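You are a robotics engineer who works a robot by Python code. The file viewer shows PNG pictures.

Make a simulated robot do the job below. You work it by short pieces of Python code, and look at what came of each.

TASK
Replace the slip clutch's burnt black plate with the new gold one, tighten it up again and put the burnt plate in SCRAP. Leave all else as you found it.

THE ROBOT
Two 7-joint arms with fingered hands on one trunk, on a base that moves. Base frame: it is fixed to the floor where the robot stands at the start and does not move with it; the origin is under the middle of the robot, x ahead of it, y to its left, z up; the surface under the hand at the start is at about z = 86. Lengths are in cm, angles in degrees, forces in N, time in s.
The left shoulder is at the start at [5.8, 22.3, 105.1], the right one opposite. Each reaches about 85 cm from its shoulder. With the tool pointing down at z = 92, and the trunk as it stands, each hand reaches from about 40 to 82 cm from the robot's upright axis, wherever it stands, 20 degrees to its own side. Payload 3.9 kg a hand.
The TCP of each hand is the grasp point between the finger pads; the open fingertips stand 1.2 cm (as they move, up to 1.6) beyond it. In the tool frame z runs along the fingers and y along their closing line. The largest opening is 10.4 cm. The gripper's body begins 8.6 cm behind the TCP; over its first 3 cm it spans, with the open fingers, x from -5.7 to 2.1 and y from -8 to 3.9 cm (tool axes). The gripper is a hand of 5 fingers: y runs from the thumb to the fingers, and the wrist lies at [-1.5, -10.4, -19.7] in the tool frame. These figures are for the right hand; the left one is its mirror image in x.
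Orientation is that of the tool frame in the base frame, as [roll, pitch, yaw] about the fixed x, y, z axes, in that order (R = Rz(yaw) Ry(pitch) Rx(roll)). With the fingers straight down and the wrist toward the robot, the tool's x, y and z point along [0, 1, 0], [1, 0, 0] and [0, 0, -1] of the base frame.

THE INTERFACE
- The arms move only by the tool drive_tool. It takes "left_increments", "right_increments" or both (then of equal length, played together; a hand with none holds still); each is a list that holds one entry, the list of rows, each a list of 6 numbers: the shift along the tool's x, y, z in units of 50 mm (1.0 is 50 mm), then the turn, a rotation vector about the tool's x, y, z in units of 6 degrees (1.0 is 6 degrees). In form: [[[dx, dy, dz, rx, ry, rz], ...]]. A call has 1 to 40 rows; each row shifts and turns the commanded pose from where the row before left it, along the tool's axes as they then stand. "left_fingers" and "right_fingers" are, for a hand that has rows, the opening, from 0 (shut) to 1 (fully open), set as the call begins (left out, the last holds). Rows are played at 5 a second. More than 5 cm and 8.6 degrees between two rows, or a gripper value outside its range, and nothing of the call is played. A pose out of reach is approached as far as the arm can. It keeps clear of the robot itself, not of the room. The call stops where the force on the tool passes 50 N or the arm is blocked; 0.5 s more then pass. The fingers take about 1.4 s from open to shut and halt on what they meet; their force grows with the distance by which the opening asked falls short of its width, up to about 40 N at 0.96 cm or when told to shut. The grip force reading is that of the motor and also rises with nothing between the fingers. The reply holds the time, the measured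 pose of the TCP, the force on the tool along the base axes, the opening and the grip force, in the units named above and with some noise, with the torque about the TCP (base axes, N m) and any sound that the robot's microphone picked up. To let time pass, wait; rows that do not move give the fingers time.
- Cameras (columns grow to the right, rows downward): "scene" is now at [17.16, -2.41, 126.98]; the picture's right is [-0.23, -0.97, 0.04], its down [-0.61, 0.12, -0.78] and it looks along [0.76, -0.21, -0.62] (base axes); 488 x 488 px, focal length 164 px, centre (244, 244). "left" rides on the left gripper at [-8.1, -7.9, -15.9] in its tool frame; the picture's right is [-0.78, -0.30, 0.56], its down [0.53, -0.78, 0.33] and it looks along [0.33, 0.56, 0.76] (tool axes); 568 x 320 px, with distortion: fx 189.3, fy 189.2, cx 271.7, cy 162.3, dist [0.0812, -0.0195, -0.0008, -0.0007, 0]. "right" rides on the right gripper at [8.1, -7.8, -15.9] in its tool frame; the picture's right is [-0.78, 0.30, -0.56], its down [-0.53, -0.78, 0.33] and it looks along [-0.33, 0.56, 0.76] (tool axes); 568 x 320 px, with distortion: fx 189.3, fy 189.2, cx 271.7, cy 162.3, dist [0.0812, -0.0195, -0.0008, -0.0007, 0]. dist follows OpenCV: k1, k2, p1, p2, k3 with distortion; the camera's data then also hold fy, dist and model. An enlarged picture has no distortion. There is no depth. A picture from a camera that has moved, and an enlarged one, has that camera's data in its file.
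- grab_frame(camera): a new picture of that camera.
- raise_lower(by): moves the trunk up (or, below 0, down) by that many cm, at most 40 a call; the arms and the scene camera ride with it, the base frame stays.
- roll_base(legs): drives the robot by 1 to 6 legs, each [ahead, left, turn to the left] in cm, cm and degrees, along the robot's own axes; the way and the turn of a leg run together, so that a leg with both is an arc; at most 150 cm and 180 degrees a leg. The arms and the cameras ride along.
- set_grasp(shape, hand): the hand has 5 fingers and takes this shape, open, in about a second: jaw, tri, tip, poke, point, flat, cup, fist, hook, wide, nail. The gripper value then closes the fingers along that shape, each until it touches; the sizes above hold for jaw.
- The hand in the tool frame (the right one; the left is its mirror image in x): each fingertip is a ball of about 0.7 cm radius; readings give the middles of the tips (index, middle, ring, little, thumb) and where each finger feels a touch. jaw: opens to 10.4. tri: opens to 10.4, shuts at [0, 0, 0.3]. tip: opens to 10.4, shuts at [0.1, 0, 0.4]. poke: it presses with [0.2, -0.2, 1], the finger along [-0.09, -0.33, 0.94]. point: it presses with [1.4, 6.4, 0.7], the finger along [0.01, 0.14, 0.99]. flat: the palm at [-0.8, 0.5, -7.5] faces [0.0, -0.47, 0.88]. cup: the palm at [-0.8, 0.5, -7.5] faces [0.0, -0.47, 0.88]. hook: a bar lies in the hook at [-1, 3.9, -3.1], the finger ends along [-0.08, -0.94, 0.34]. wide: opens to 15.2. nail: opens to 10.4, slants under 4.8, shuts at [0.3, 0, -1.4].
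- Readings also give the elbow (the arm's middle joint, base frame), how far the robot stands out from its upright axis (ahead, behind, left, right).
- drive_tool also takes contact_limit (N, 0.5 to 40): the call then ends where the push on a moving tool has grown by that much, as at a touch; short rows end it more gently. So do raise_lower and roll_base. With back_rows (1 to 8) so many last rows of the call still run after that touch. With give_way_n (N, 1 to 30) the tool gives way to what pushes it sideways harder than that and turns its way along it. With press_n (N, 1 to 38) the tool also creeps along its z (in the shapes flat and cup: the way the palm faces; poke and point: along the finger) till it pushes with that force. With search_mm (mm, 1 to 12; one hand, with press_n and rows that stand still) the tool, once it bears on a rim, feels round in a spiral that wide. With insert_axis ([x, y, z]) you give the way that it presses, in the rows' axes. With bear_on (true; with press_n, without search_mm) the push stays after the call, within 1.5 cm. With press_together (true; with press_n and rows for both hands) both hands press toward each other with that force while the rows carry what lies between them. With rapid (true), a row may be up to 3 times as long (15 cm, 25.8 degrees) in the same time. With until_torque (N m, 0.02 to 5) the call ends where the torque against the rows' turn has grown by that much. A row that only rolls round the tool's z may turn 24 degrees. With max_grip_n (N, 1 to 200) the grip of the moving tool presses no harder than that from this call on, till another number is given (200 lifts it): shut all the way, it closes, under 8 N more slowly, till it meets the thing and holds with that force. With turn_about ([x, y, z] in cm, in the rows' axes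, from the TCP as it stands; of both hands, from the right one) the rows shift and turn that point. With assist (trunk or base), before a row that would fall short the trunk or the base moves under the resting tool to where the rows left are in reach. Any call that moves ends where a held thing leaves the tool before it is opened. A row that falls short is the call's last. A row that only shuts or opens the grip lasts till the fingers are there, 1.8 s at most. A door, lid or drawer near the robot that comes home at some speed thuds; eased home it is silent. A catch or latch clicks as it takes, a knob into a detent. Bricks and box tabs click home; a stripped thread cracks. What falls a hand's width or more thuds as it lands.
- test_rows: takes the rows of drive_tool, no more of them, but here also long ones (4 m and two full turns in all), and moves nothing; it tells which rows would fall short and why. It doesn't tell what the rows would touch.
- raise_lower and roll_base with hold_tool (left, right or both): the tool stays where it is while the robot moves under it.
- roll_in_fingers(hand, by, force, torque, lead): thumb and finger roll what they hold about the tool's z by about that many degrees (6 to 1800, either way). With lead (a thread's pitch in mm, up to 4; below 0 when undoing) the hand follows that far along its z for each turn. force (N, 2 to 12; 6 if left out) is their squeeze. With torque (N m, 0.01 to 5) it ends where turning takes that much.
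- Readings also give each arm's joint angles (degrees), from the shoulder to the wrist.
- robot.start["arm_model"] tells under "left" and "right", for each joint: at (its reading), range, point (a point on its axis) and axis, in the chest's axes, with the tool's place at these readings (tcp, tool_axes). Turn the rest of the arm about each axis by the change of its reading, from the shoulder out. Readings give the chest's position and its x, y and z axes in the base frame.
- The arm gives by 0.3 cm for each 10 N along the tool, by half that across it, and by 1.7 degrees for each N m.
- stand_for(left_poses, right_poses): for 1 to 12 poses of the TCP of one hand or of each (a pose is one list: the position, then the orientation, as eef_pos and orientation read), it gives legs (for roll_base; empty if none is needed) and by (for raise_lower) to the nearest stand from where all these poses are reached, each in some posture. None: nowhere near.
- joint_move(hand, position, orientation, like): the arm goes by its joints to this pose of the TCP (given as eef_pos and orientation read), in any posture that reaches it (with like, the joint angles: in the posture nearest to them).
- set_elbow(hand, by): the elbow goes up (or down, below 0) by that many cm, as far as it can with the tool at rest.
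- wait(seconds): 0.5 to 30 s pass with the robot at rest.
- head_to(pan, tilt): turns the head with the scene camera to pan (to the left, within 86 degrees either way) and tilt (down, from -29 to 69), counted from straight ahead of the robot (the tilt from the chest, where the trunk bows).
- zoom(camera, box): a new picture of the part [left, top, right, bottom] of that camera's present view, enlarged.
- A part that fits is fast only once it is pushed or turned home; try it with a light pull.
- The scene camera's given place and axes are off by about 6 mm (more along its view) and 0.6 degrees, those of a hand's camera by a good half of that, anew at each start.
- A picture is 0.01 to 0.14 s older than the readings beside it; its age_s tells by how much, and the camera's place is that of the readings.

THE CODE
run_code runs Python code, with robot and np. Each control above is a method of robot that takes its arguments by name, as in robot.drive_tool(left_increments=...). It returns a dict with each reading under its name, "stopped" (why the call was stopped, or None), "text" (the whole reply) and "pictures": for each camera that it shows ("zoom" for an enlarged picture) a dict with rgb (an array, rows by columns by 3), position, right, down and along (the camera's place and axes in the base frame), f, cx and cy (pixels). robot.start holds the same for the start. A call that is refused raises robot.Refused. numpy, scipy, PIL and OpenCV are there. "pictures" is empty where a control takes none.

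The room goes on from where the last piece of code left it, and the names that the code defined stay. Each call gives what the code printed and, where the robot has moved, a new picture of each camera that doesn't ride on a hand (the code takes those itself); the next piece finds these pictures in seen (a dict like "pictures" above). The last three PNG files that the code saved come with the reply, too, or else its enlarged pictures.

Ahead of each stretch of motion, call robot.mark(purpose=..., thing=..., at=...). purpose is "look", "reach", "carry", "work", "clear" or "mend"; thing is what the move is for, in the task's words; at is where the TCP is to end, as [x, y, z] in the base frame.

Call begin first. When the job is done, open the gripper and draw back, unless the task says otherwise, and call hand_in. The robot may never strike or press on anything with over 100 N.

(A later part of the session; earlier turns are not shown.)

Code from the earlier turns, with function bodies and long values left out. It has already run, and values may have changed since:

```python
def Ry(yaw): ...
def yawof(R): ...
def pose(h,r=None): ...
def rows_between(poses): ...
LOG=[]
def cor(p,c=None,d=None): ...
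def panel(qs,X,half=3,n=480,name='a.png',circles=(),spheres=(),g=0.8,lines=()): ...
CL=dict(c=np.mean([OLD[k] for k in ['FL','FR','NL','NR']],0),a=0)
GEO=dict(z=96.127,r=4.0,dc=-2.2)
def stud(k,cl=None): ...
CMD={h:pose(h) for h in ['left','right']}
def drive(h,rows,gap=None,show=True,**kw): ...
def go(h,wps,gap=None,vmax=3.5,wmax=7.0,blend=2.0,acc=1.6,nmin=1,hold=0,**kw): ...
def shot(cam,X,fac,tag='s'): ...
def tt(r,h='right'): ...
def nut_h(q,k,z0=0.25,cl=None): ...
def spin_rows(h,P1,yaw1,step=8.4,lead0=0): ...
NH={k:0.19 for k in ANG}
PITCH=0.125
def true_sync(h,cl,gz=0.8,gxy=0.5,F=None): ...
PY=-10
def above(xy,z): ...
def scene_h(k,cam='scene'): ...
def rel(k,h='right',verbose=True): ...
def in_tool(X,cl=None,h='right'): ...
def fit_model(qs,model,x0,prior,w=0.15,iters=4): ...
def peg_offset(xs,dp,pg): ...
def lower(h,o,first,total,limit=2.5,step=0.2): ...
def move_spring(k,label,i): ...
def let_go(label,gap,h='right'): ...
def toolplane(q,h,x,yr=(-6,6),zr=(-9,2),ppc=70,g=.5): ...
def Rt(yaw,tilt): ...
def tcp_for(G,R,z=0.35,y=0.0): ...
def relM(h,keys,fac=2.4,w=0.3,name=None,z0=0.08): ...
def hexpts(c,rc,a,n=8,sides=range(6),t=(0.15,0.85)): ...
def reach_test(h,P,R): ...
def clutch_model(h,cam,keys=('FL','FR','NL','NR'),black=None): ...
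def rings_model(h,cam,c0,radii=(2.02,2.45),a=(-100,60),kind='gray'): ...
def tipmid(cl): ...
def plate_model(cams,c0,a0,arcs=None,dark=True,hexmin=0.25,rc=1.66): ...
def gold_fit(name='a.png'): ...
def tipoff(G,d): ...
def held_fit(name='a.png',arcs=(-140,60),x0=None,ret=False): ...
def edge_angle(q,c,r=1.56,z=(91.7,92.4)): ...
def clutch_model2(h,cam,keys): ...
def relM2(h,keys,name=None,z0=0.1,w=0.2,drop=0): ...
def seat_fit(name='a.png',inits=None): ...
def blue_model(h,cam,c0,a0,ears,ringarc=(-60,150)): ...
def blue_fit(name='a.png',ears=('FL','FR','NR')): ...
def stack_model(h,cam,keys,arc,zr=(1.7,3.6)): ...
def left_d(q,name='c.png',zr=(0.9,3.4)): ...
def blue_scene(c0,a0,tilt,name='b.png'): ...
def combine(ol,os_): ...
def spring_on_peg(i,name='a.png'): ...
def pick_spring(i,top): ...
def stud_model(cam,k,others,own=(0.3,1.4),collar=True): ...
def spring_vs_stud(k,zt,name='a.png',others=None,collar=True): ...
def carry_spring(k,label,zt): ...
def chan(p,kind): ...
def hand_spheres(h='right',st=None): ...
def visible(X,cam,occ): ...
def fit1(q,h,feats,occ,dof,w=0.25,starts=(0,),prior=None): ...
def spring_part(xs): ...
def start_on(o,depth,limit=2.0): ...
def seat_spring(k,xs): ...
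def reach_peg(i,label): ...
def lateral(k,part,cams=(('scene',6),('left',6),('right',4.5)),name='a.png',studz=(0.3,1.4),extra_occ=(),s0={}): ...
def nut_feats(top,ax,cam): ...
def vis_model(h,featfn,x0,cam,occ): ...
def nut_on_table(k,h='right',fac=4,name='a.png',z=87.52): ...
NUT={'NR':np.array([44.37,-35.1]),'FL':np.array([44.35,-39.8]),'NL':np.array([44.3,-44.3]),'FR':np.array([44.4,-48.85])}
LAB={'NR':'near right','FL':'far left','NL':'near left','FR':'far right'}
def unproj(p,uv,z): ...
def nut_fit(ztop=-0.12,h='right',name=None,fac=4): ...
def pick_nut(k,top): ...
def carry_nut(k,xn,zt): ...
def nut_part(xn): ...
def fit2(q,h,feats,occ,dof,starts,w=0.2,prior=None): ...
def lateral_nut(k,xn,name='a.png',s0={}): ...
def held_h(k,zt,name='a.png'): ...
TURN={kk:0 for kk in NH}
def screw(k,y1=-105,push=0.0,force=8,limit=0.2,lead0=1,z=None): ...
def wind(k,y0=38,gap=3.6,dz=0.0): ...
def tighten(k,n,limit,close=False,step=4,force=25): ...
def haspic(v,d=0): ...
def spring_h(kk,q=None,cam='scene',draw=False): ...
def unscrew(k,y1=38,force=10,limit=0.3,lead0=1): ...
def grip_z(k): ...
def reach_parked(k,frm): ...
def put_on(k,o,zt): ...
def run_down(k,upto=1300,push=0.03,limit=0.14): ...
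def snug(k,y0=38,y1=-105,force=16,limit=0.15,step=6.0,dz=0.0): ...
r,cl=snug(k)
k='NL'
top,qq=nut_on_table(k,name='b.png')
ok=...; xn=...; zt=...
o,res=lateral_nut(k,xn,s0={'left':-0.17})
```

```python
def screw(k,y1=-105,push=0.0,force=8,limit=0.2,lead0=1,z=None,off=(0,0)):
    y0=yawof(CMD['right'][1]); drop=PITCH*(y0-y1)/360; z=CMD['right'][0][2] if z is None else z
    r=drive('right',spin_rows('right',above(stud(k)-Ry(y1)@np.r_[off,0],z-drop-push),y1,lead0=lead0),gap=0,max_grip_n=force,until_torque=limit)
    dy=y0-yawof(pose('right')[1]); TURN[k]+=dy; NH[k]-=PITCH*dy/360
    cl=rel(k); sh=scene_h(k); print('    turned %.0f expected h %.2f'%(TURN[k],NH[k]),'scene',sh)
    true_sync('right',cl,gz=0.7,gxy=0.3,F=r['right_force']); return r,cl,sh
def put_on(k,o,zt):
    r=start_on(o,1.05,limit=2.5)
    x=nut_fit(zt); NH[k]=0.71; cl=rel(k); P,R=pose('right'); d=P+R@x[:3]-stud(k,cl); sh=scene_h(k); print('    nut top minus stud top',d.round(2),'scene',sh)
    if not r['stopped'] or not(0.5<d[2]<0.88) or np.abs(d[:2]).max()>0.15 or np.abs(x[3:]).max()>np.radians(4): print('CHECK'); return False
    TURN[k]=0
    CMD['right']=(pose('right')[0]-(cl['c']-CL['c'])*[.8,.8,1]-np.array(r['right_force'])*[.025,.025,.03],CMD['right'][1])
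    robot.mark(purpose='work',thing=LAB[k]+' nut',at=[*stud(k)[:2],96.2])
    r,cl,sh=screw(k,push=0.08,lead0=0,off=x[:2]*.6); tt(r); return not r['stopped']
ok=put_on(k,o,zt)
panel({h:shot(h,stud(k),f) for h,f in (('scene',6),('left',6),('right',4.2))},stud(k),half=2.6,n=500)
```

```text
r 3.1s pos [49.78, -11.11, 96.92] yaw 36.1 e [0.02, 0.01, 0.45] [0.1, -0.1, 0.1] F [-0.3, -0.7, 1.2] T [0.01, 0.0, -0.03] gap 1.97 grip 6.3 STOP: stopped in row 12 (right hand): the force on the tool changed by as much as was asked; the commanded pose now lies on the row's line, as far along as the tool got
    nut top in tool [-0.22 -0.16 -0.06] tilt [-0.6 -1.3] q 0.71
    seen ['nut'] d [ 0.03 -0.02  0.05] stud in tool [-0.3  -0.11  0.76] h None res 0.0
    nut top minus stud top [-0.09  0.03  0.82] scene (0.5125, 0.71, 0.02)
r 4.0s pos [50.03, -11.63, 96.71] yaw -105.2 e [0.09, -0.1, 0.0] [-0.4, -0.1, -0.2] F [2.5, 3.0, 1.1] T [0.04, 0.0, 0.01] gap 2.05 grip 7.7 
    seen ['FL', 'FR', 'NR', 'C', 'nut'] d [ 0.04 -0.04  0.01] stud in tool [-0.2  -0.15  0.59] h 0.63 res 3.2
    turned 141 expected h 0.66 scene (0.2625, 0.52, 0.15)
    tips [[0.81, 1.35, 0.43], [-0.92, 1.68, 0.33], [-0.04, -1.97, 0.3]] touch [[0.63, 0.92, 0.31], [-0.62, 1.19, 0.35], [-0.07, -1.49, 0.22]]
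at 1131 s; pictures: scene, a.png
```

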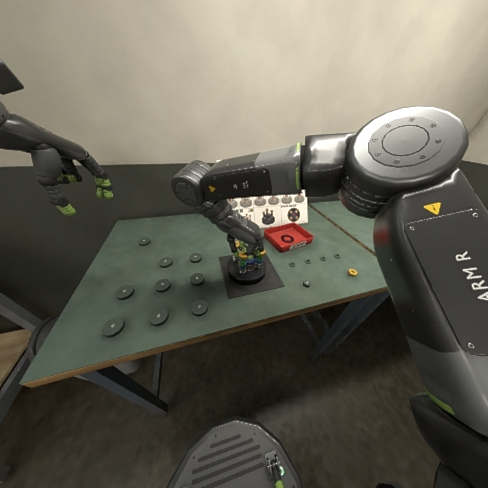

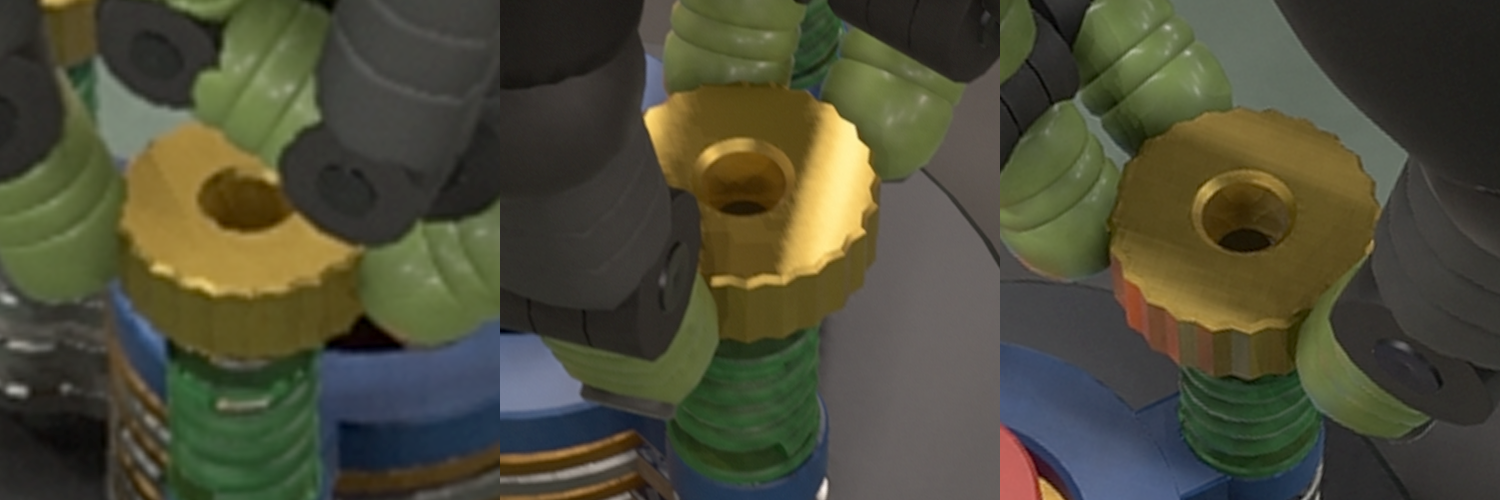

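```python
def grip_z(k): return GEO['z']+NH[k]-0.13
wind.__defaults__=(38,3.45,0.0)
st_=run_down(k); print(st_); tt(LOG[-1])
panel({h:shot(h,stud(k),f) for h,f in (('scene',6),('left',6),('right',4.2))},stud(k)-[0,0,.5],half=2.6,n=500)
```

```text
wound: stud in tool [0.08 0.03 0.64] h None scene (0.4625, 0.68, 0.0) F [0.0, -0.3, 0.4]
r 4.8s pos [49.87, -11.37, 96.54] yaw -104.8 e [0.03, 0.03, -0.02] [-0.2, 0.1, 0.2] F [-0.8, 1.4, -1.3] T [0.01, 0.03, 0.02] gap 2.13 grip 8.0 
    seen ['FL', 'FR', 'NR', 'C', 'nut'] d [ 0.1   0.01 -0.03] stud in tool [0.08 0.   0.46] h 0.57 res 3.7
    turned 284 expected h 0.61 scene (0.2375, 0.76, 0.1)
  wound: stud in tool [0.07 0.09 0.54] h None scene (0.4875, 0.63, 0.01) F [0.6, 0.2, -0.9]
r 5.1s pos [49.95, -11.34, 96.76] yaw -104.7 e [0.11, 0.06, 0.25] [-0.3, -0.4, 0.3] F [-4.0, 1.9, 0.4] T [0.02, 0.0, 0.04] gap 2.21 grip 8.6 
    seen ['FL', 'FR', 'NR', 'C', 'nut'] d [0.13 0.06 0.16] stud in tool [ 0.01 -0.    0.49] h 0.58 res 3.6
    turned 427 expected h 0.56 scene (0.3125, 0.59, 0.01)
  wound: stud in tool [ 0.17 -0.03  0.46] h None scene (0.5, 0.59, 0.01) F [-0.1, -0.2, -0.2]
r 4.9s pos [49.9, -11.43, 96.7] yaw -105.1 e [0.06, -0.03, 0.24] [-0.4, -0.3, -0.1] F [-3.4, 0.4, 0.4] T [-0.02, 0.0, 0.03] gap 2.13 grip 8.3 
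    seen ['FL', 'FR', 'NR', 'C', 'nut'] d [ 0.1  -0.02  0.11] stud in tool [ 0.03 -0.02  0.48] h 0.52 res 3.3
    turned 570 expected h 0.51 scene (0.3, 0.52, 0.04)
  wound: stud in tool [0.12 0.01 0.54] h 0.48 scene (0.525, 0.55, 0.01) F [-0.3, 0.6, -0.5]
r 4.6s pos [49.87, -11.56, 96.65] yaw -104.8 e [0.03, -0.16, 0.24] [-0.6, 0.2, 0.2] F [-2.6, -0.6, 0.1] T [0.0, 0.0, 0.02] gap 2.07 grip 8.1 
    seen ['FL', 'FR', 'NR', 'C', 'nut'] d [ 0.1  -0.1   0.08] stud in tool [ 0.05 -0.07  0.46] h 0.45 res 3.1
    turned 713 expected h 0.46 scene (0.2875, 0.21, 0.23)
  wound: stud in tool [0.12 0.   0.56] h None scene (0.4375, 0.51, 0.01) F [0.2, 0.4, 1.1]
r 4.8s pos [49.86, -11.44, 96.6] yaw -105.1 e [0.02, -0.04, 0.24] [-0.2, -0.4, -0.1] F [-2.0, -0.7, -0.5] T [0.02, -0.01, 0.03] gap 1.93 grip 8.3 
    seen ['FL', 'FR', 'NR', 'C', 'nut'] d [ 0.09 -0.04  0.  ] stud in tool [ 0.07 -0.01  0.49] h 0.39 res 3.5
    turned 856 expected h 0.41 scene (0.3, 0.48, 0.06)
  wound: stud in tool [-0.02 -0.    0.44] h None scene (0.5375, 0.44, 0.01) F [0.7, 0.4, 0.3]
r 5.0s pos [49.99, -11.5, 96.57] yaw -104.9 e [0.15, -0.1, 0.26] [-0.5, -0.3, 0.1] F [-1.0, -0.8, -0.6] T [0.01, -0.01, -0.01] gap 1.82 grip 7.7 
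    seen ['FL', 'FR', 'NR', 'C', 'nut'] d [ 0.16 -0.09  0.11] stud in tool [-0.   -0.01  0.35] h 0.35 res 3.3
    turned 999 expected h 0.36 scene (0.2875, 0.39, 0.02)
  wound: stud in tool [0.03 0.1  0.24] h None scene (0.55, 0.41, 0.0) F [-0.7, 0.0, 0.1]
r 4.8s pos [49.92, -11.54, 96.39] yaw -105.1 e [0.08, -0.14, 0.13] [-0.3, -0.0, -0.1] F [-0.6, -0.4, -0.2] T [-0.01, 0.02, 0.03] gap 1.85 grip 7.9 
    seen ['FL', 'FR', 'NR', 'C', 'nut'] d [ 0.05 -0.13  0.12] stud in tool [-0.03  0.    0.16] h 0.31 res 3.4
    turned 1142 expected h 0.31 scene (0.25, 0.47, 0.05)
  wound: stud in tool [ 0.21 -0.05  0.02] h None scene (0.5375, 0.35, 0.02) F [0.2, 0.2, -0.4]
r 4.6s pos [49.9, -11.41, 96.37] yaw -104.7 e [0.06, -0.01, 0.16] [-0.3, -0.1, 0.3] F [-2.9, 1.9, 0.4] T [-0.02, 0.0, 0.02] gap 2.05 grip 7.9 
    seen ['FL', 'FR', 'NR', 'C', 'nut'] d [ 0.11 -0.06  0.05] stud in tool [0.06 0.04 0.21] h 0.24 res 3.4
    turned 1285 expected h 0.26 scene (0.3, 1.06, 0.01)
on
    tips [[0.79, 1.75, 0.38], [-0.92, 1.78, 0.45], [0.06, -1.89, 0.29]] touch [[0.57, 1.28, 0.32], [-0.57, 1.36, 0.45], [-0.04, -1.32, 0.26]]
at 1211 s; pictures: scene, a.png
```

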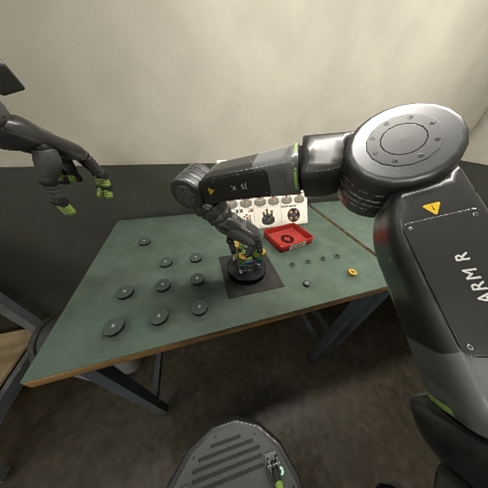

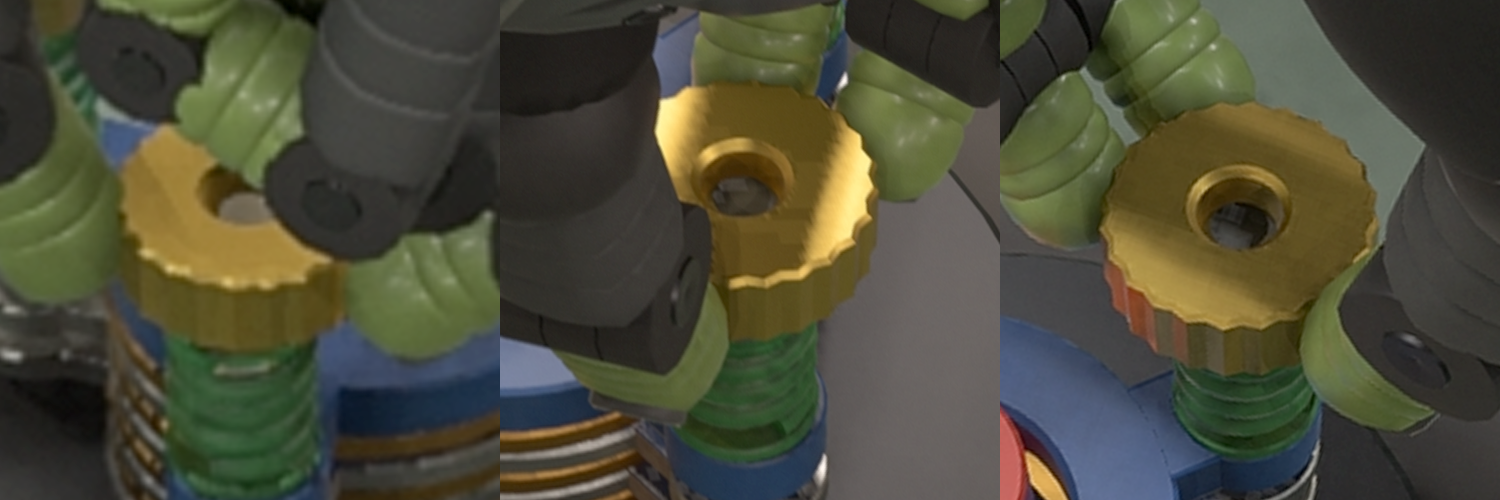

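```python
r,cl=snug(k)
print({kk:spring_h(kk) for kk in ('FL','NL','NR')},{kk:spring_h(kk,cam='left') for kk in ('FL','NL','FR','NR')})
panel({'s':shot('scene',CL['c']-[0,0,2],6),'r':shot('right',CL['c']-[0,0,2],2)},CL['c']-[0,0,3],half=7,n=700)
```

```text
wound: stud in tool [0.07 0.05 0.25] h 0.26 scene (0.525, 0.32, 0.0) F [0.4, 0.4, -0.1]
r 6.2s pos [49.89, -11.47, 96.23] yaw -104.8 e [0.05, -0.07, 0.02] [-0.6, -0.5, 0.2] F [-2.1, 2.8, 0.4] T [0.03, -0.01, 0.05] gap 1.86 grip 15.8 
    tips [[0.86, 1.66, 0.34], [-0.79, 1.73, 0.45], [-0.09, -1.74, 0.28]] touch [[0.6, 1.28, 0.44], [-0.61, 1.27, 0.4], [-0.09, -1.36, 0.31]]
    seen ['FL', 'FR', 'NR', 'C', 'nut'] d [ 0.08 -0.06 -0.01] stud in tool [ 0.02 -0.01  0.13] h 0.19 res 3.2
    turned 1427 expected h 0.21 scene (0.325, 1.25, 0.22)
{'FL': (0.42, 0.38), 'NL': (0.02, 0.71), 'NR': (0.02, 0.66)} {'FL': (0.46, 0.75), 'NL': (0.46, 0.67), 'FR': (-0.09, 0.47), 'NR': (0.08, 0.39)}
at 1222 s; pictures: scene, a.png
```

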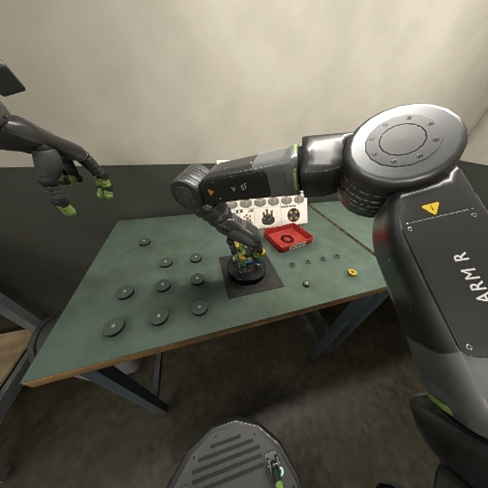

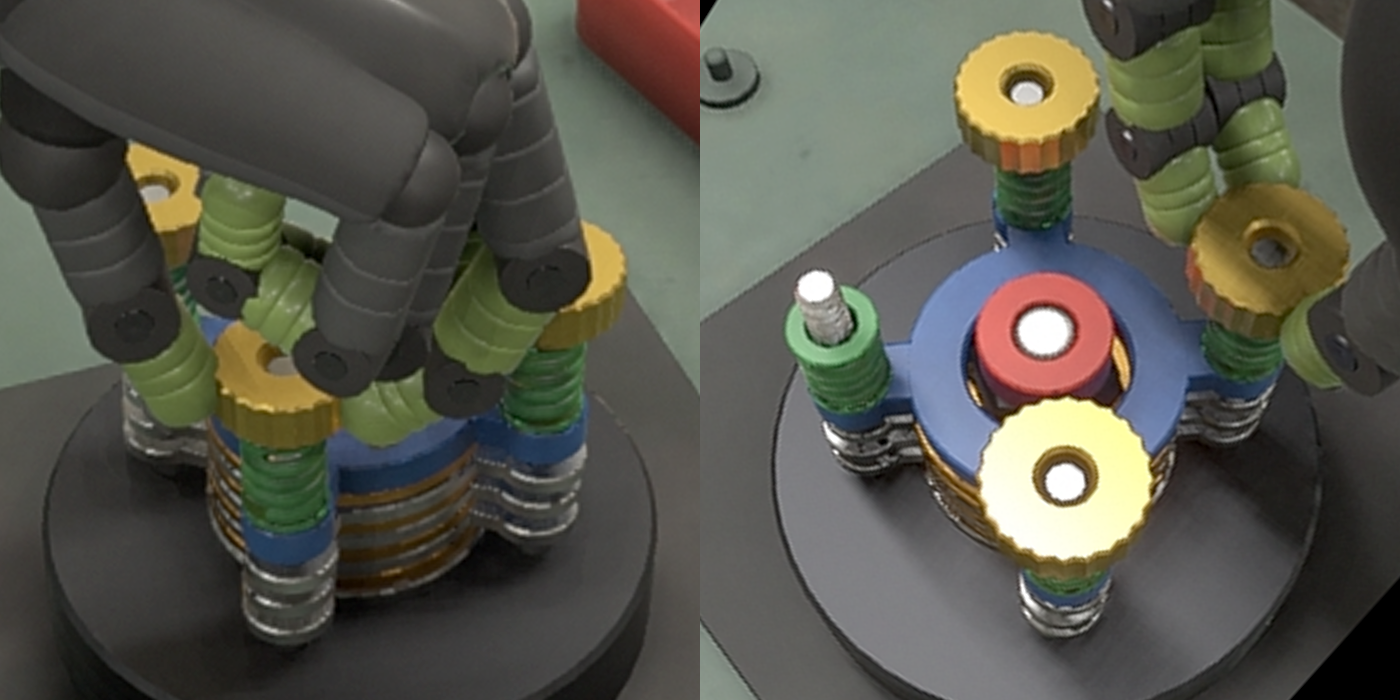

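```python
def reach_parked(k,frm):
    r=let_go(LAB[frm]+' nut',3.6)
    R=Ry(PY); xy=(above(NUT[k],0)-R@np.array([0,0.05,0]))[:2]; P,R_0=CMD['right']; y0=yawof(R_0)
    robot.mark(purpose='reach',thing=LAB[k]+' nut',at=[xy[0],xy[1],87.35])
    wps=[(above(P,100.8),R_0),(above(P[:2]*.35+xy*.65,99.8),Ry(PY+(y0-PY)*.25)),(above(xy,94.0),R),(above(xy,89.9),R)]
    r=go('right',wps,blend=2.3,vmax=3.0,wmax=8,acc=0.55,hold=1); return not r['stopped']
true_sync('right',cl,gz=0.5,gxy=0.3,F=r['right_force'])
k='FR'; ok=reach_parked(k,'NL')
top,qq=nut_on_table(k,name='b.png')
if ok and qq>0.6 and np.linalg.norm(top[:2]-NUT[k])<0.45:
    zt=pick_nut(k,top); print(zt)
    if zt is not None:
        xn=nut_fit(zt)
        if np.abs(xn[3:]).max()<np.radians(3.5):
            ok=carry_nut(k,xn,zt)
            xn=nut_fit(zt)
            o,res=lateral_nut(k,xn,s0={'left':-0.13}); print(o)
```

```text
r 2.1s pos [49.83, -11.61, 96.12] yaw -104.8 e [-0.02, -0.18, -0.1] [-0.1, -0.1, 0.2] F [-0.69, 0.69, -0.24] T [-0.01, 0.0, 0.0] gap 3.48 grip 0.0 
r 5.7s pos [44.48, -48.91, 90.08] yaw -9.9 e [0.15, -0.15, 0.18] [-0.0, -0.1, 0.1] F [0.2, 0.6, 0.2] T [-0.01, 0.03, -0.03] gap 3.48 grip 0.1 
    nut top [ 44.36 -48.73  87.51] in tool [ 0.16 -0.16  2.57] q 0.75
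r 1.6s pos [44.28, -48.7, 87.35] yaw -9.9 e [0.12, -0.13, 0.14] [-0.0, -0.0, 0.1] F [-0.3, -0.5, 0.1] T [-0.04, 0.0, 0.0] gap 3.48 grip 0.1 
    nut top [ 44.34 -48.74  87.51] in tool [-0.03  0.07 -0.16] q 0.75
r 1.8s pos [44.38, -48.85, 87.68] yaw -9.9 e [0.21, -0.26, 0.44] [-0.0, -0.1, 0.1] F [-0.17, -0.42, 0.2] T [-0.01, -0.02, -0.01] gap 2.03 grip 7.6 
    tips [[0.89, 1.74, 0.48], [-0.76, 1.82, 0.4], [-0.03, -1.9, 0.31]] touch [[0.61, 1.25, 0.42], [-0.65, 1.29, 0.43], [0.08, -1.29, 0.3]]
-0.13234031353399728
    nut top in tool [ 0.02  0.   -0.1 ] tilt [ 0.4 -1.2] q 0.78
r 5.3s pos [56.66, -16.07, 98.56] yaw 35.9 e [0.19, -0.14, 0.08] [0.1, -0.2, -0.1] F [0.7, -0.8, -0.6] T [0.02, -0.04, 0.01] gap 2.01 grip 8.1 
    tips [[0.89, 1.74, 0.48], [-0.89, 1.71, 0.35], [0.17, -1.89, 0.35]] touch [[0.68, 1.24, 0.49], [-0.66, 1.32, 0.39], [0.07, -1.21, 0.32]]
    nut top in tool [ 0.01 -0.02 -0.1 ] tilt [ 0.  -1.7] q 0.73
    scene: lateral 0.00 along [-0.32 -0.95] (stud -0.03 q0.72 n32; part -0.16 dz -0.17 q0.57)
    left: lateral 0.11 along [-0.92 -0.39] (stud -0.07 q0.69 n32; part -0.13 dz 0.11 q0.51)
    right: lateral -0.02 along [-0.16 -0.99] (stud 0.14 q0.97 n30; part 0.00 dz 0.00 q0.71)
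    seen ['C'] d [ 0.06 -0.19  0.05] res 0.0
    offset [-0.13  0.04] (by other studs [-0.08 -0.01] ) resid [ 0.  -0.2  0.1 -0.3  0.3]
[-0.134  0.041 -1.026]
at 1239 s; pictures: scene, b.png, a.png
```

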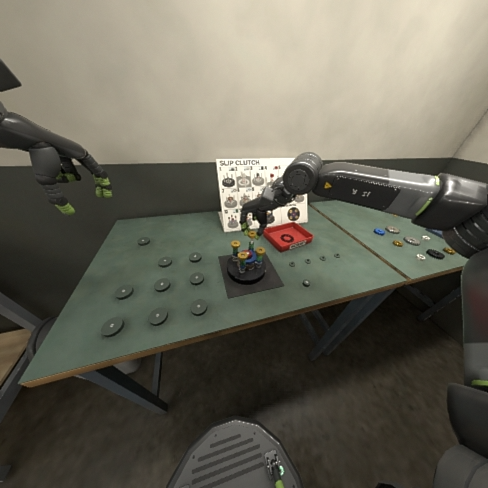

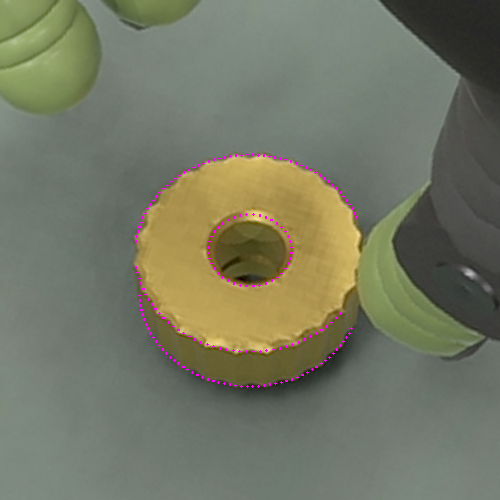

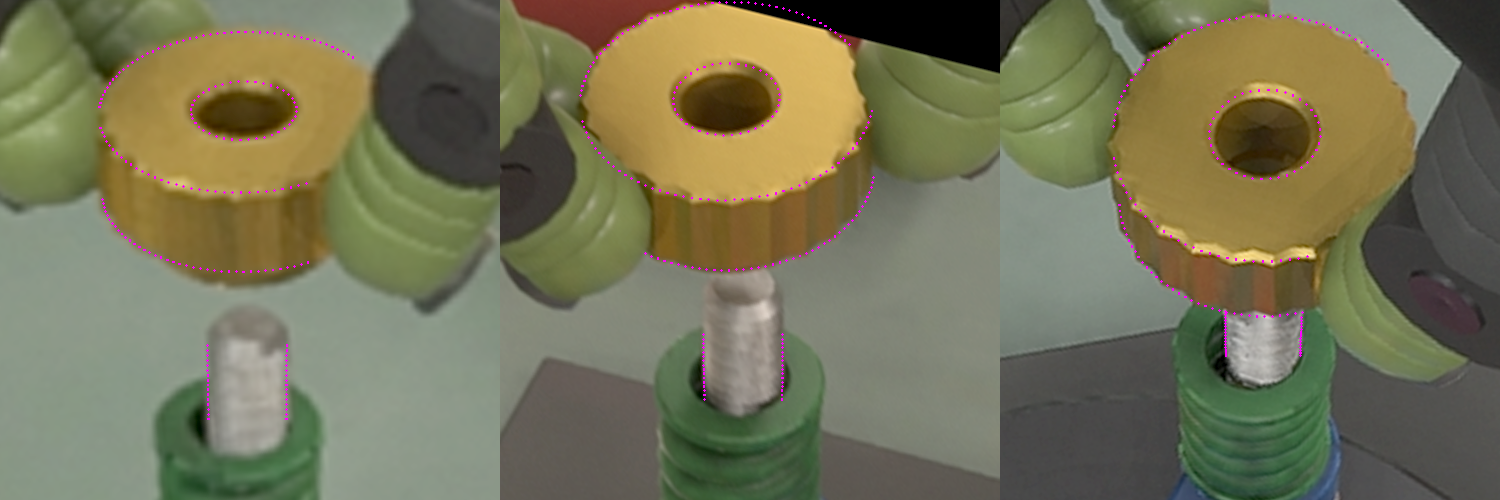

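```python
ok=put_on(k,o,zt)
if ok:
    st_=run_down(k); print(st_); tt(LOG[-1])
panel({h:shot(h,stud(k),f) for h,f in (('scene',6),('left',6),('right',4.2))},stud(k)-[0,0,.5],half=2.6,n=500)
```

```text
r 3.1s pos [56.31, -16.06, 96.78] yaw 35.9 e [-0.03, -0.17, 0.38] [0.1, -0.2, -0.1] F [0.3, 1.7, -0.1] T [0.06, -0.02, 0.0] gap 2.15 grip 8.1 STOP: stopped in row 12 (right hand): the force on the tool changed by as much as was asked; the commanded pose now lies on the row's line, as far along as the tool got
    nut top in tool [-0.02 -0.01 -0.11] tilt [ 0.3 -0.6] q 0.73
    seen ['FL', 'NL', 'NR', 'C', 'nut'] d [-0.09 -0.16 -0.  ] stud in tool [-0.05  0.04  0.67] h 0.69 res 3.2
    nut top minus stud top [-0.06 -0.01  0.78] scene (0.4625, 0.75, 0.01)
r 3.9s pos [56.61, -16.02, 96.84] yaw -105.0 e [0.14, -0.09, 0.18] [-0.7, 0.1, -0.0] F [0.2, -0.7, 2.7] T [-0.01, 0.03, 0.01] gap 2.1 grip 7.7 
    seen ['FL', 'NL', 'nut'] d [ 0.06 -0.11  0.12] stud in tool [-0.08  0.02  0.61] h 0.66 res 1.1
    turned 141 expected h 0.66 scene (0.5, 0.69, 0.05)
    tips [[0.91, 1.61, 0.44], [-0.85, 1.71, 0.44], [-0.1, -1.86, 0.28]] touch [[0.59, 1.33, 0.45], [-0.71, 1.19, 0.34], [0.04, -1.34, 0.27]]
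  wound: stud in tool [ 0.09 -0.1   0.51] h 0.63 scene (0.6, 0.06, 0.05) F [0.1, -0.2, 0.4]
r 4.6s pos [56.43, -15.96, 96.54] yaw -104.8 e [-0.03, -0.04, -0.02] [-0.6, 0.3, 0.2] F [-2.2, -0.6, 0.1] T [-0.02, 0.0, 0.06] gap 1.96 grip 7.9 
    seen ['FL', 'NL', 'nut'] d [ 0.06 -0.02  0.03] stud in tool [ 0.08 -0.05  0.4 ] h 0.62 res 1.5
    turned 284 expected h 0.61 scene (0.45, 0.66, 0.01)
  wound: stud in tool [ 0.07 -0.04  0.45] h 0.59 scene (0.475, 0.68, 0.01) F [0.0, 0.9, 0.3]
r 4.6s pos [56.54, -16.0, 96.51] yaw -104.6 e [0.08, -0.08, -0.0] [-0.5, 0.0, 0.4] F [-0.7, -0.4, 0.4] T [-0.03, 0.02, 0.03] gap 1.96 grip 8.0 
    seen ['FL', 'NL', 'nut'] d [ 0.14 -0.06  0.05] stud in tool [ 0.05 -0.04  0.35] h 0.57 res 1.7
    turned 426 expected h 0.56 scene (0.525, 0.59, 0.04)
  wound: stud in tool [ 0.13 -0.06  0.42] h 0.54 scene (0.5125, 0.62, 0.02) F [-1.0, -0.2, -0.1]
r 4.6s pos [56.44, -15.94, 96.51] yaw -104.4 e [-0.02, -0.02, 0.05] [-0.8, -0.2, 0.6] F [-4.5, 0.3, 0.0] T [0.01, 0.01, 0.03] gap 2.12 grip 8.6 
    seen ['FL', 'NL', 'nut'] d [ 0.04 -0.07  0.04] stud in tool [0.08 0.03 0.36] h 0.5 res 0.6
    turned 569 expected h 0.51 scene (0.3875, 0.55, 0.02)
  wound: stud in tool [ 0.02 -0.05  0.5 ] h 0.5 scene (0.325, 1.14, 0.06) F [0.5, 0.4, -1.0]
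r 4.7s pos [56.5, -15.97, 96.52] yaw -104.8 e [0.04, -0.05, 0.11] [-0.3, 0.1, 0.2] F [-0.7, -1.4, 0.7] T [0.0, 0.0, 0.02] gap 2.01 grip 7.2 
    seen ['FL', 'NL', 'nut'] d [ 0.06 -0.09  0.04] stud in tool [0.03 0.02 0.37] h 0.43 res 0.8
    turned 712 expected h 0.46 scene (0.4375, 0.5, 0.03)
  wound: stud in tool [ 0.04 -0.14  0.46] h 0.47 scene (0.6125, 0.52, 0.01) F [-0.2, 0.0, -0.2]
r 4.6s pos [56.59, -16.09, 96.54] yaw -104.8 e [0.13, -0.17, 0.18] [-0.4, -0.1, 0.2] F [-1.2, -2.3, 0.1] T [-0.02, -0.02, 0.04] gap 1.8 grip 8.5 
    seen ['FL', 'NL', 'nut'] d [ 0.19 -0.07  0.06] stud in tool [ 0.03 -0.12  0.37] h 0.42 res 2.1
    turned 854 expected h 0.41 scene (0.525, 0.45, 0.04)
  wound: stud in tool [ 0.05 -0.09  0.49] h 0.4 scene (0.3625, 1.17, 0.02) F [-0.3, 0.2, 0.5]
r 5.3s pos [56.55, -16.04, 96.53] yaw -104.7 e [0.09, -0.12, 0.22] [-0.5, 0.2, 0.3] F [-2.4, -3.1, -0.2] T [0.0, -0.01, 0.03] gap 2.02 grip 7.6 
    seen ['FL', 'NL', 'nut'] d [ 0.11 -0.09  0.06] stud in tool [ 0.01 -0.04  0.36] h 0.34 res 0.8
    turned 997 expected h 0.36 scene (0.4625, 0.39, 0.04)
  wound: stud in tool [-0.   -0.07  0.43] h 0.34 scene (0.425, 0.41, 0.01) F [0.5, 0.5, 0.3]
r 5.1s pos [56.5, -16.02, 96.56] yaw -104.6 e [0.04, -0.1, 0.3] [-0.6, 0.5, 0.4] F [-1.0, -1.0, 0.5] T [0.03, -0.02, 0.02] gap 2.17 grip 8.2 
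    seen ['FL', 'NL', 'nut'] d [ 0.09 -0.1   0.07] stud in tool [ 0.05 -0.03  0.38] h 0.3 res 0.6
    turned 1140 expected h 0.31 scene (0.5, 0.34, 0.05)
  wound: stud in tool [ 0.01 -0.    0.44] h 0.31 scene (0.45, 0.36, 0.0) F [0.5, -0.4, 0.4]
r 4.7s pos [56.51, -15.98, 96.51] yaw -104.6 e [0.05, -0.06, 0.3] [-0.5, 0.0, 0.4] F [-1.4, -1.0, 0.4] T [-0.01, -0.01, 0.02] gap 2.11 grip 7.9 
    seen ['FL', 'NL', 'nut'] d [ 0.07 -0.11  0.07] stud in tool [0.03 0.04 0.33] h 0.22 res 0.6
    turned 1282 expected h 0.26 scene (0.475, 0.31, 0.02)
on
    tips [[0.84, 1.68, 0.36], [-0.88, 1.75, 0.42], [0.1, -1.91, 0.28]] touch [[0.61, 1.39, 0.43], [-0.66, 1.31, 0.34], [0.15, -1.34, 0.25]]
at 1325 s; pictures: scene, a.png
```

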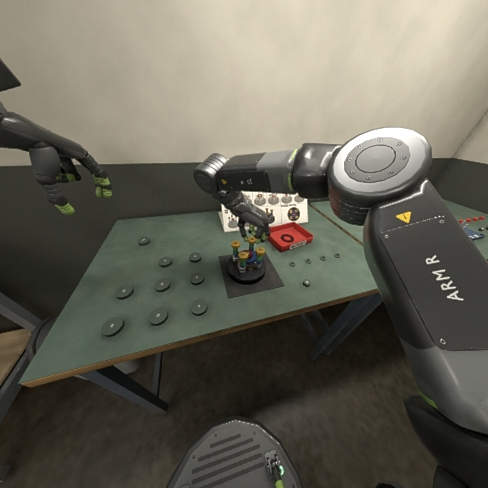

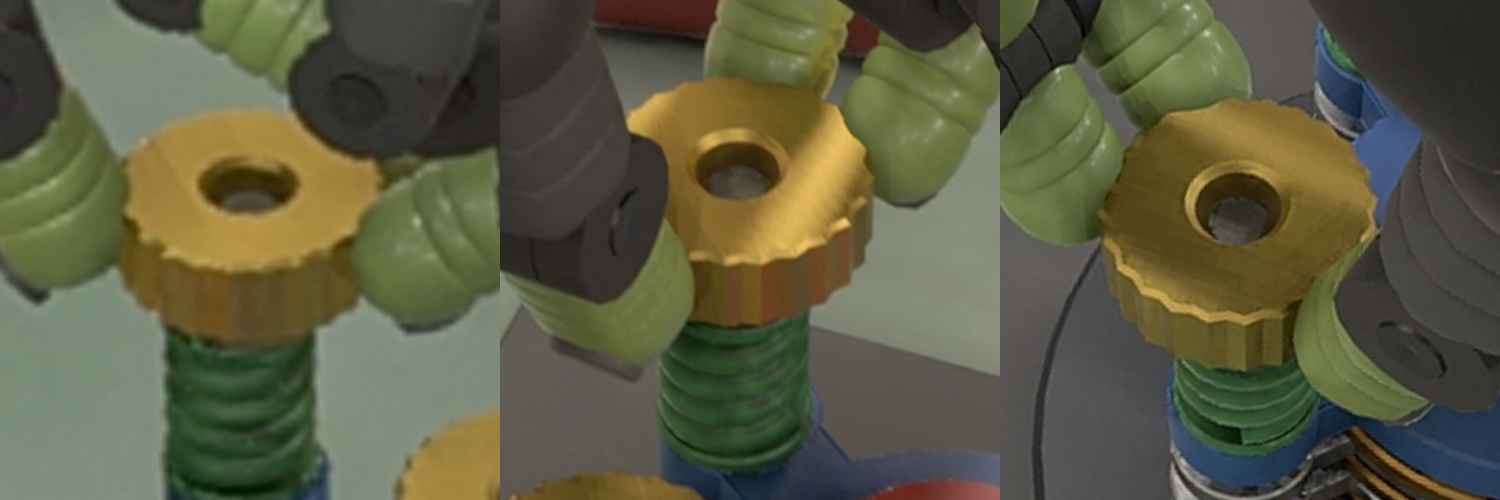

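```python
r,cl=snug(k,force=20,limit=0.22,dz=-0.15)
def heights(q=None):
    q=q or shot('scene',CL['c']-[0,0,1],6); return {kk:nut_h(q,kk,0.22) for kk in ('FL','FR','NL','NR')}
print(heights())
```

```text
wound: stud in tool [ 0.06 -0.08  0.01] h 0.28 scene (0.375, 0.32, 0.01) F [0.1, -0.2, -0.3]
r 6.4s pos [56.5, -15.91, 96.15] yaw -104.4 e [0.04, 0.01, 0.09] [-0.5, 0.1, 0.6] F [-4.7, 0.7, -0.8] T [-0.01, 0.01, 0.06] gap 1.86 grip 19.9 
    tips [[0.96, 1.63, 0.48], [-1.02, 1.5, 0.34], [0.02, -1.81, 0.23]] touch [[0.61, 1.33, 0.42], [-0.76, 1.1, 0.35], [0.21, -1.4, 0.19]]
    seen ['FL', 'FR', 'NL', 'nut'] d [ 0.12 -0.01  0.09] stud in tool [ 0.08 -0.   -0.05] h 0.21 res 0.7
    turned 1425 expected h 0.22 scene (0.375, 0.24, 0.07)
{'FL': (0.239, 0.02, 0.9), 'FR': (0.256, 0.02, 0.52), 'NL': (0.244, 0.04, 0.86), 'NR': (0.263, 0.02, 0.87)}
at 1336 s; pictures: scene, 1930_zoom.png, 1932_zoom.png, 1934_zoom.png
```

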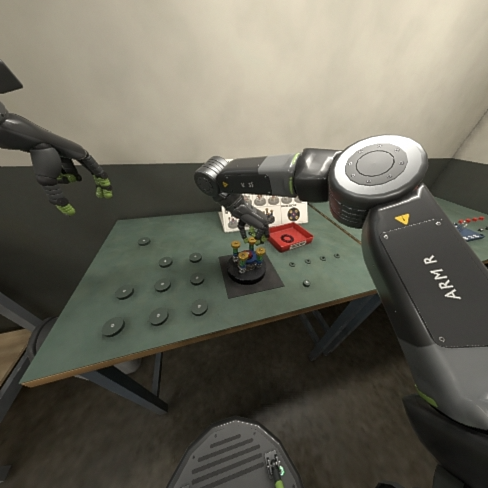

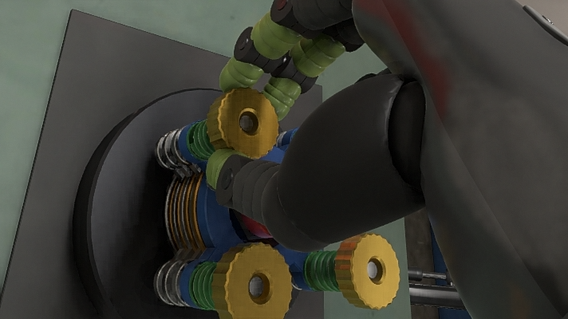

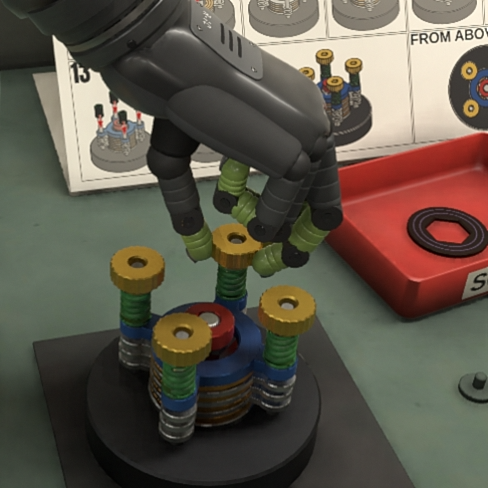

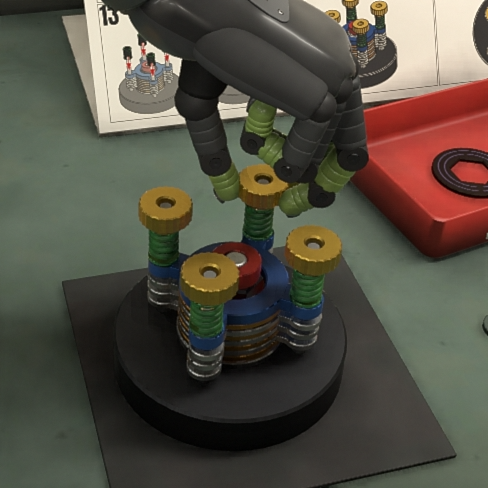

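```python
true_sync('right',cl,gz=0.5,gxy=0.3,F=r['right_force'])
r,cl=snug(k,force=22,limit=0.25,dz=-0.15,step=5)
print(heights())
```

```text
wound: stud in tool [ 0.09 -0.07 -0.03] h 0.23 scene (0.6, 0.31, 0.01) F [-0.2, 0.2, 0.4]
r 7.3s pos [56.69, -15.99, 96.06] yaw -104.5 e [0.23, -0.07, 0.04] [-0.7, 0.3, 0.5] F [2.5, -4.3, 0.2] T [-0.03, -0.02, 0.19] gap 1.64 grip 22.1 
    tips [[0.78, 1.53, 0.35], [-1.11, 1.64, 0.41], [-0.09, -1.8, 0.33]] touch [[0.53, 1.22, 0.48], [-0.88, 1.2, 0.38], [-0.01, -1.22, 0.3]]
    seen ['FL', 'FR', 'NL', 'nut'] d [ 0.09 -0.05  0.08] stud in tool [-0.14  0.01 -0.13] h 0.17 res 0.9
    turned 1567 expected h 0.17 scene (0.4, 0.21, 0.07)
{'FL': (0.237, 0.0, 0.97), 'FR': (0.196, 0.01, 0.52), 'NL': (0.245, 0.03, 0.86), 'NR': (0.263, 0.01, 0.95)}
at 1350 s; pictures: scene, 1943_zoom.png, 1945_zoom.png, 1947_zoom.png
```

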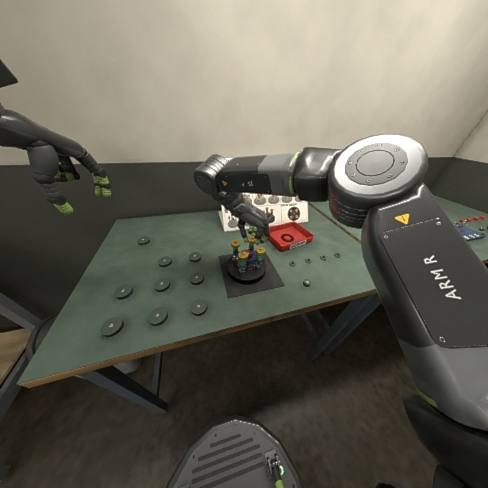

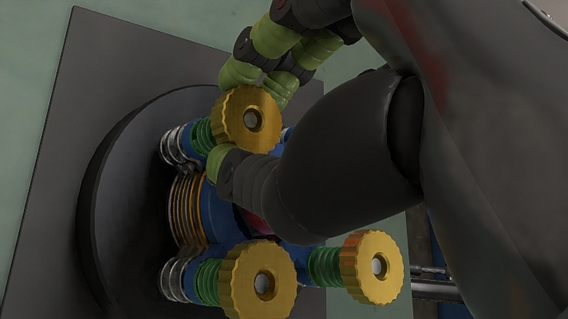

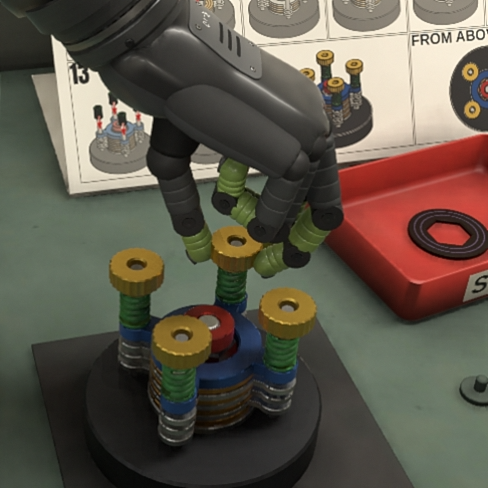

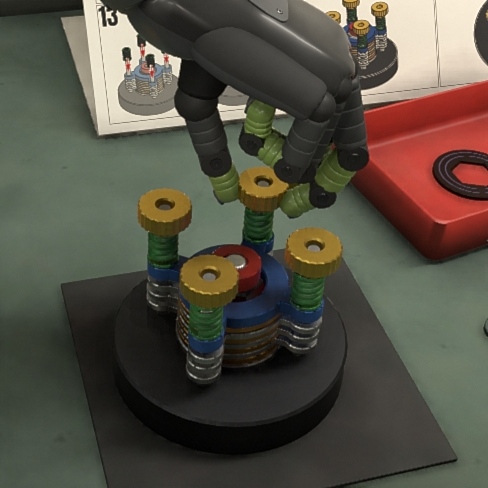

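```python
def hop(frm,k,yaw=38,dz=-0.15):
    r=let_go(LAB[frm]+' nut',3.5)
    S=stud(k); P,R_0=CMD['right']; y0=yawof(R_0); zg=grip_z(k)+dz
    robot.mark(purpose='reach',thing=LAB[k]+' nut',at=[S[0],S[1],zg])
    wps=[(above(P,99.2),Ry(y0+(yaw-y0)*.06)),(above(S,99.2),Ry(yaw-(yaw-y0)*.03)),(above(S,97.9),Ry(yaw))]
    r=go('right',wps,blend=1.2,vmax=1.6,wmax=8,acc=.6)
    if r['stopped']: return False
    q=shot('right',S,4.2); cam=cor(q)['position']; c0=S+[0,0,NH[k]+.05]; up=np.array([0,0,1.]); best=None
    for dx,dy in ((0,0),(.2,0),(-.2,0),(0,.2),(0,-.2)):
        model=vis_model('right',lambda x:nut_feats(c0+x,up,cam),[dx,dy,0],cam,hand_spheres())
        x,qq=fit_model({'right':q},model,[dx,dy,0.0],lambda x:np.r_[x[2]/0.03],w=0.25)
        if best is None or qq>best[1]: best=(x,qq)
    x,qq=best; print('    nut seen at',x.round(2),'q %.2f'%qq,'in tool',in_tool(c0+x).round(2))
    if qq<0.5 or np.abs(in_tool(c0+x)[:2]).max()>0.6: return False
    true_sync('right',dict(c=CL['c']+x+[0,0,.05]),gz=.6,gxy=.6)
    r=go('right',[(above(S,97.2),Ry(yaw)),(above(S,zg),Ry(yaw))],vmax=.9,acc=.6,blend=.4)
    x=nut_fit(dz-0.1); P,R=pose('right'); true_sync('right',dict(c=CL['c']+(P+R@x[:3]-S)*[1,1,0]+[0,0,.05]),gz=.5,gxy=.4)
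    robot.mark(purpose='work',thing=LAB[k]+' nut',at=[S[0],S[1],zg]); return not r['stopped']
def torque_up(k,y1=-105,force=22,limit=0.28,step=5,dz=-0.15):
    y0=yawof(CMD['right'][1]); drop=PITCH*(y0-y1)/360; C,R=CMD['right']; G=above(stud(k),grip_z(k)+dz)
    first=rows_between([(C,R),(G,R)]); CMD['right']=(G,R); rows=first+spin_rows('right',G-[0,0,drop*.6],y1,step=step); CMD['right']=(C,R)
    r=drive('right',rows,gap=0,max_grip_n=force,until_torque=limit); tt(r)
    dy=y0-yawof(pose('right')[1]); TURN[k]+=dy; NH[k]-=PITCH*max(dy-10,0)/360
    print('    turned %.0f (this stroke %.0f) expected h %.2f'%(TURN[k],dy,NH[k])); print(heights()); return r
true_sync('right',cl,gz=0.5,gxy=0.3,F=r['right_force'])
k='NL'; ok=hop('FR',k)
if ok: r=torque_up(k,limit=0.26)
```

```text
r 2.2s pos [56.47, -16.04, 96.1] yaw -104.6 e [-0.01, -0.15, 0.1] [-0.6, 0.4, 0.4] F [0.5, -0.73, -0.66] T [0.04, 0.0, 0.01] gap 3.73 grip 0.1 
r 5.5s pos [49.9, -11.59, 98.03] yaw 38.5 e [0.06, -0.19, 0.13] [-0.4, -0.2, 0.5] F [0.3, 0.8, 0.4] T [0.02, -0.03, -0.03] gap 3.73 grip 0.0 
    nut seen at [ 0.03 -0.17  0.  ] q 0.70 in tool [ 0.04 -0.01  1.65]
r 1.0s pos [49.78, -11.7, 96.09] yaw 38.4 e [-0.06, -0.3, 0.05] [-0.4, -0.2, 0.4] F [0.8, 0.6, 0.5] T [-0.01, -0.03, -0.02] gap 3.73 grip 0.0 
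    nut top in tool [ 0.03  0.1  -0.26] tilt [0.4 0.4] q 0.68
r 8.2s pos [49.95, -11.44, 96.02] yaw -104.3 e [0.11, -0.04, 0.01] [-0.6, 0.2, 0.7] F [3.9, -1.5, 0.6] T [-0.04, 0.01, 0.21] gap 1.88 grip 22.4 
    tips [[1.02, 1.53, 0.31], [-0.95, 1.54, 0.35], [-0.06, -1.81, 0.22]] touch [[0.62, 1.16, 0.24], [-0.76, 1.24, 0.41], [-0.03, -1.33, 0.17]]
    turned 1570 (this stroke 142) expected h 0.17
{'FL': (0.24, 0.0, 0.25), 'FR': (0.096, 0.05, 0.33), 'NL': (0.368, 0.06, 0.22), 'NR': (0.3, 0.05, 0.39)}
at 1367 s; pictures: scene, 1952_zoom.png, 1955_zoom.png, 1958_zoom.png
```

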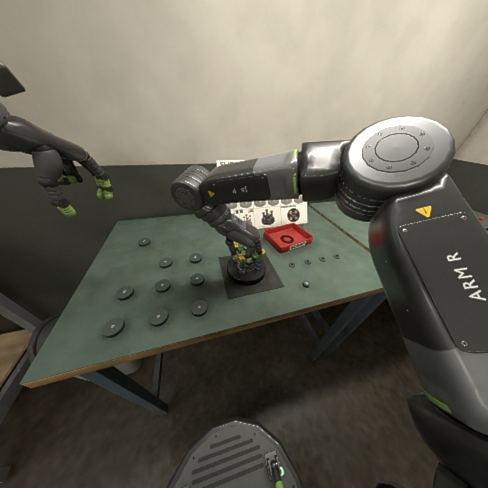

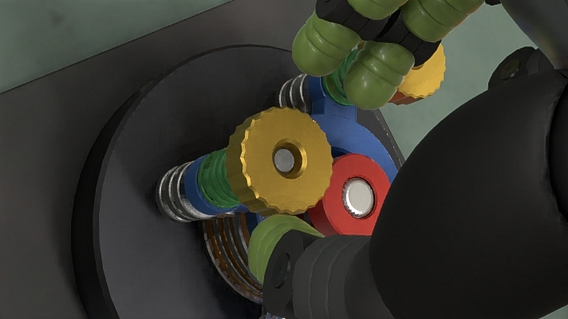

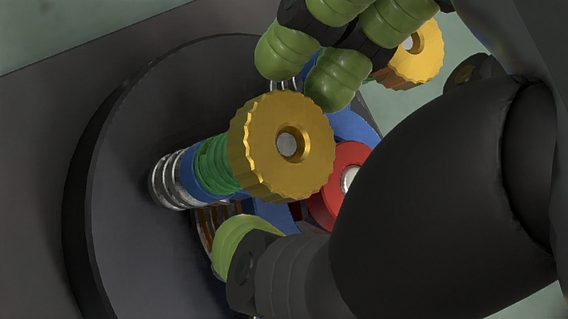

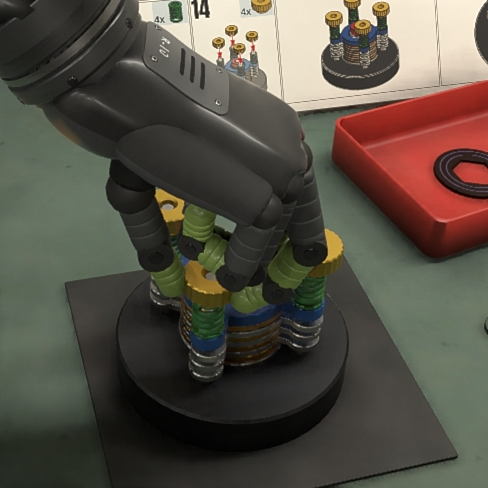

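```python
cl=rel(k); true_sync('right',cl,gz=0.5,gxy=0.3,F=r['right_force'])
k='NR'; NH[k]=0.235; TURN[k]=1370; ok=hop('NL',k)
if ok: r=torque_up(k,limit=0.26)
```

```text
seen ['FL', 'FR', 'NL', 'NR', 'C', 'nut'] d [ 0.09 -0.04  0.04] stud in tool [-0.02  0.02 -0.13] h 0.15 res 3.2
r 2.0s pos [49.86, -11.49, 96.05] yaw -104.5 e [0.04, -0.1, 0.06] [-0.4, 0.4, 0.5] F [0.65, -0.16, 0.05] T [0.02, 0.0, 0.0] gap 3.33 grip 0.1 
r 5.5s pos [50.99, -17.19, 98.09] yaw 38.6 e [0.1, -0.22, 0.19] [0.0, -0.0, 0.6] F [-0.5, 0.7, -0.2] T [0.01, -0.02, 0.01] gap 3.33 grip 0.1 
    nut seen at [-0.02 -0.11  0.  ] q 0.79 in tool [ 0.15 -0.03  1.69]
r 1.1s pos [50.86, -16.92, 96.17] yaw 38.6 e [-0.03, 0.05, 0.11] [-0.1, 0.1, 0.6] F [-0.5, 0.2, -0.6] T [0.0, 0.02, 0.02] gap 3.33 grip 0.0 
    nut top in tool [-0.09  0.   -0.26] tilt [-0.1  0.4] q 0.72
r 7.3s pos [50.89, -16.92, 96.12] yaw -104.3 e [-0.0, 0.05, 0.08] [-0.5, -0.1, 0.7] F [-1.7, 0.0, 1.3] T [-0.01, 0.03, -0.02] gap 1.68 grip 22.3 
    tips [[0.86, 1.74, 0.42], [-0.91, 1.6, 0.35], [0.1, -1.67, 0.28]] touch [[0.61, 1.28, 0.39], [-0.71, 1.38, 0.43], [0.15, -1.25, 0.28]]
    turned 1512 (this stroke 142) expected h 0.19
{'FL': (0.246, 0.0, 0.99), 'FR': (0.221, 0.03, 0.44), 'NL': (0.186, 0.02, 0.69), 'NR': (0.23, 0.03, 0.32)}
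at 1383 s; pictures: scene, 1965_zoom.png, 1968_zoom.png, 1971_zoom.png
```

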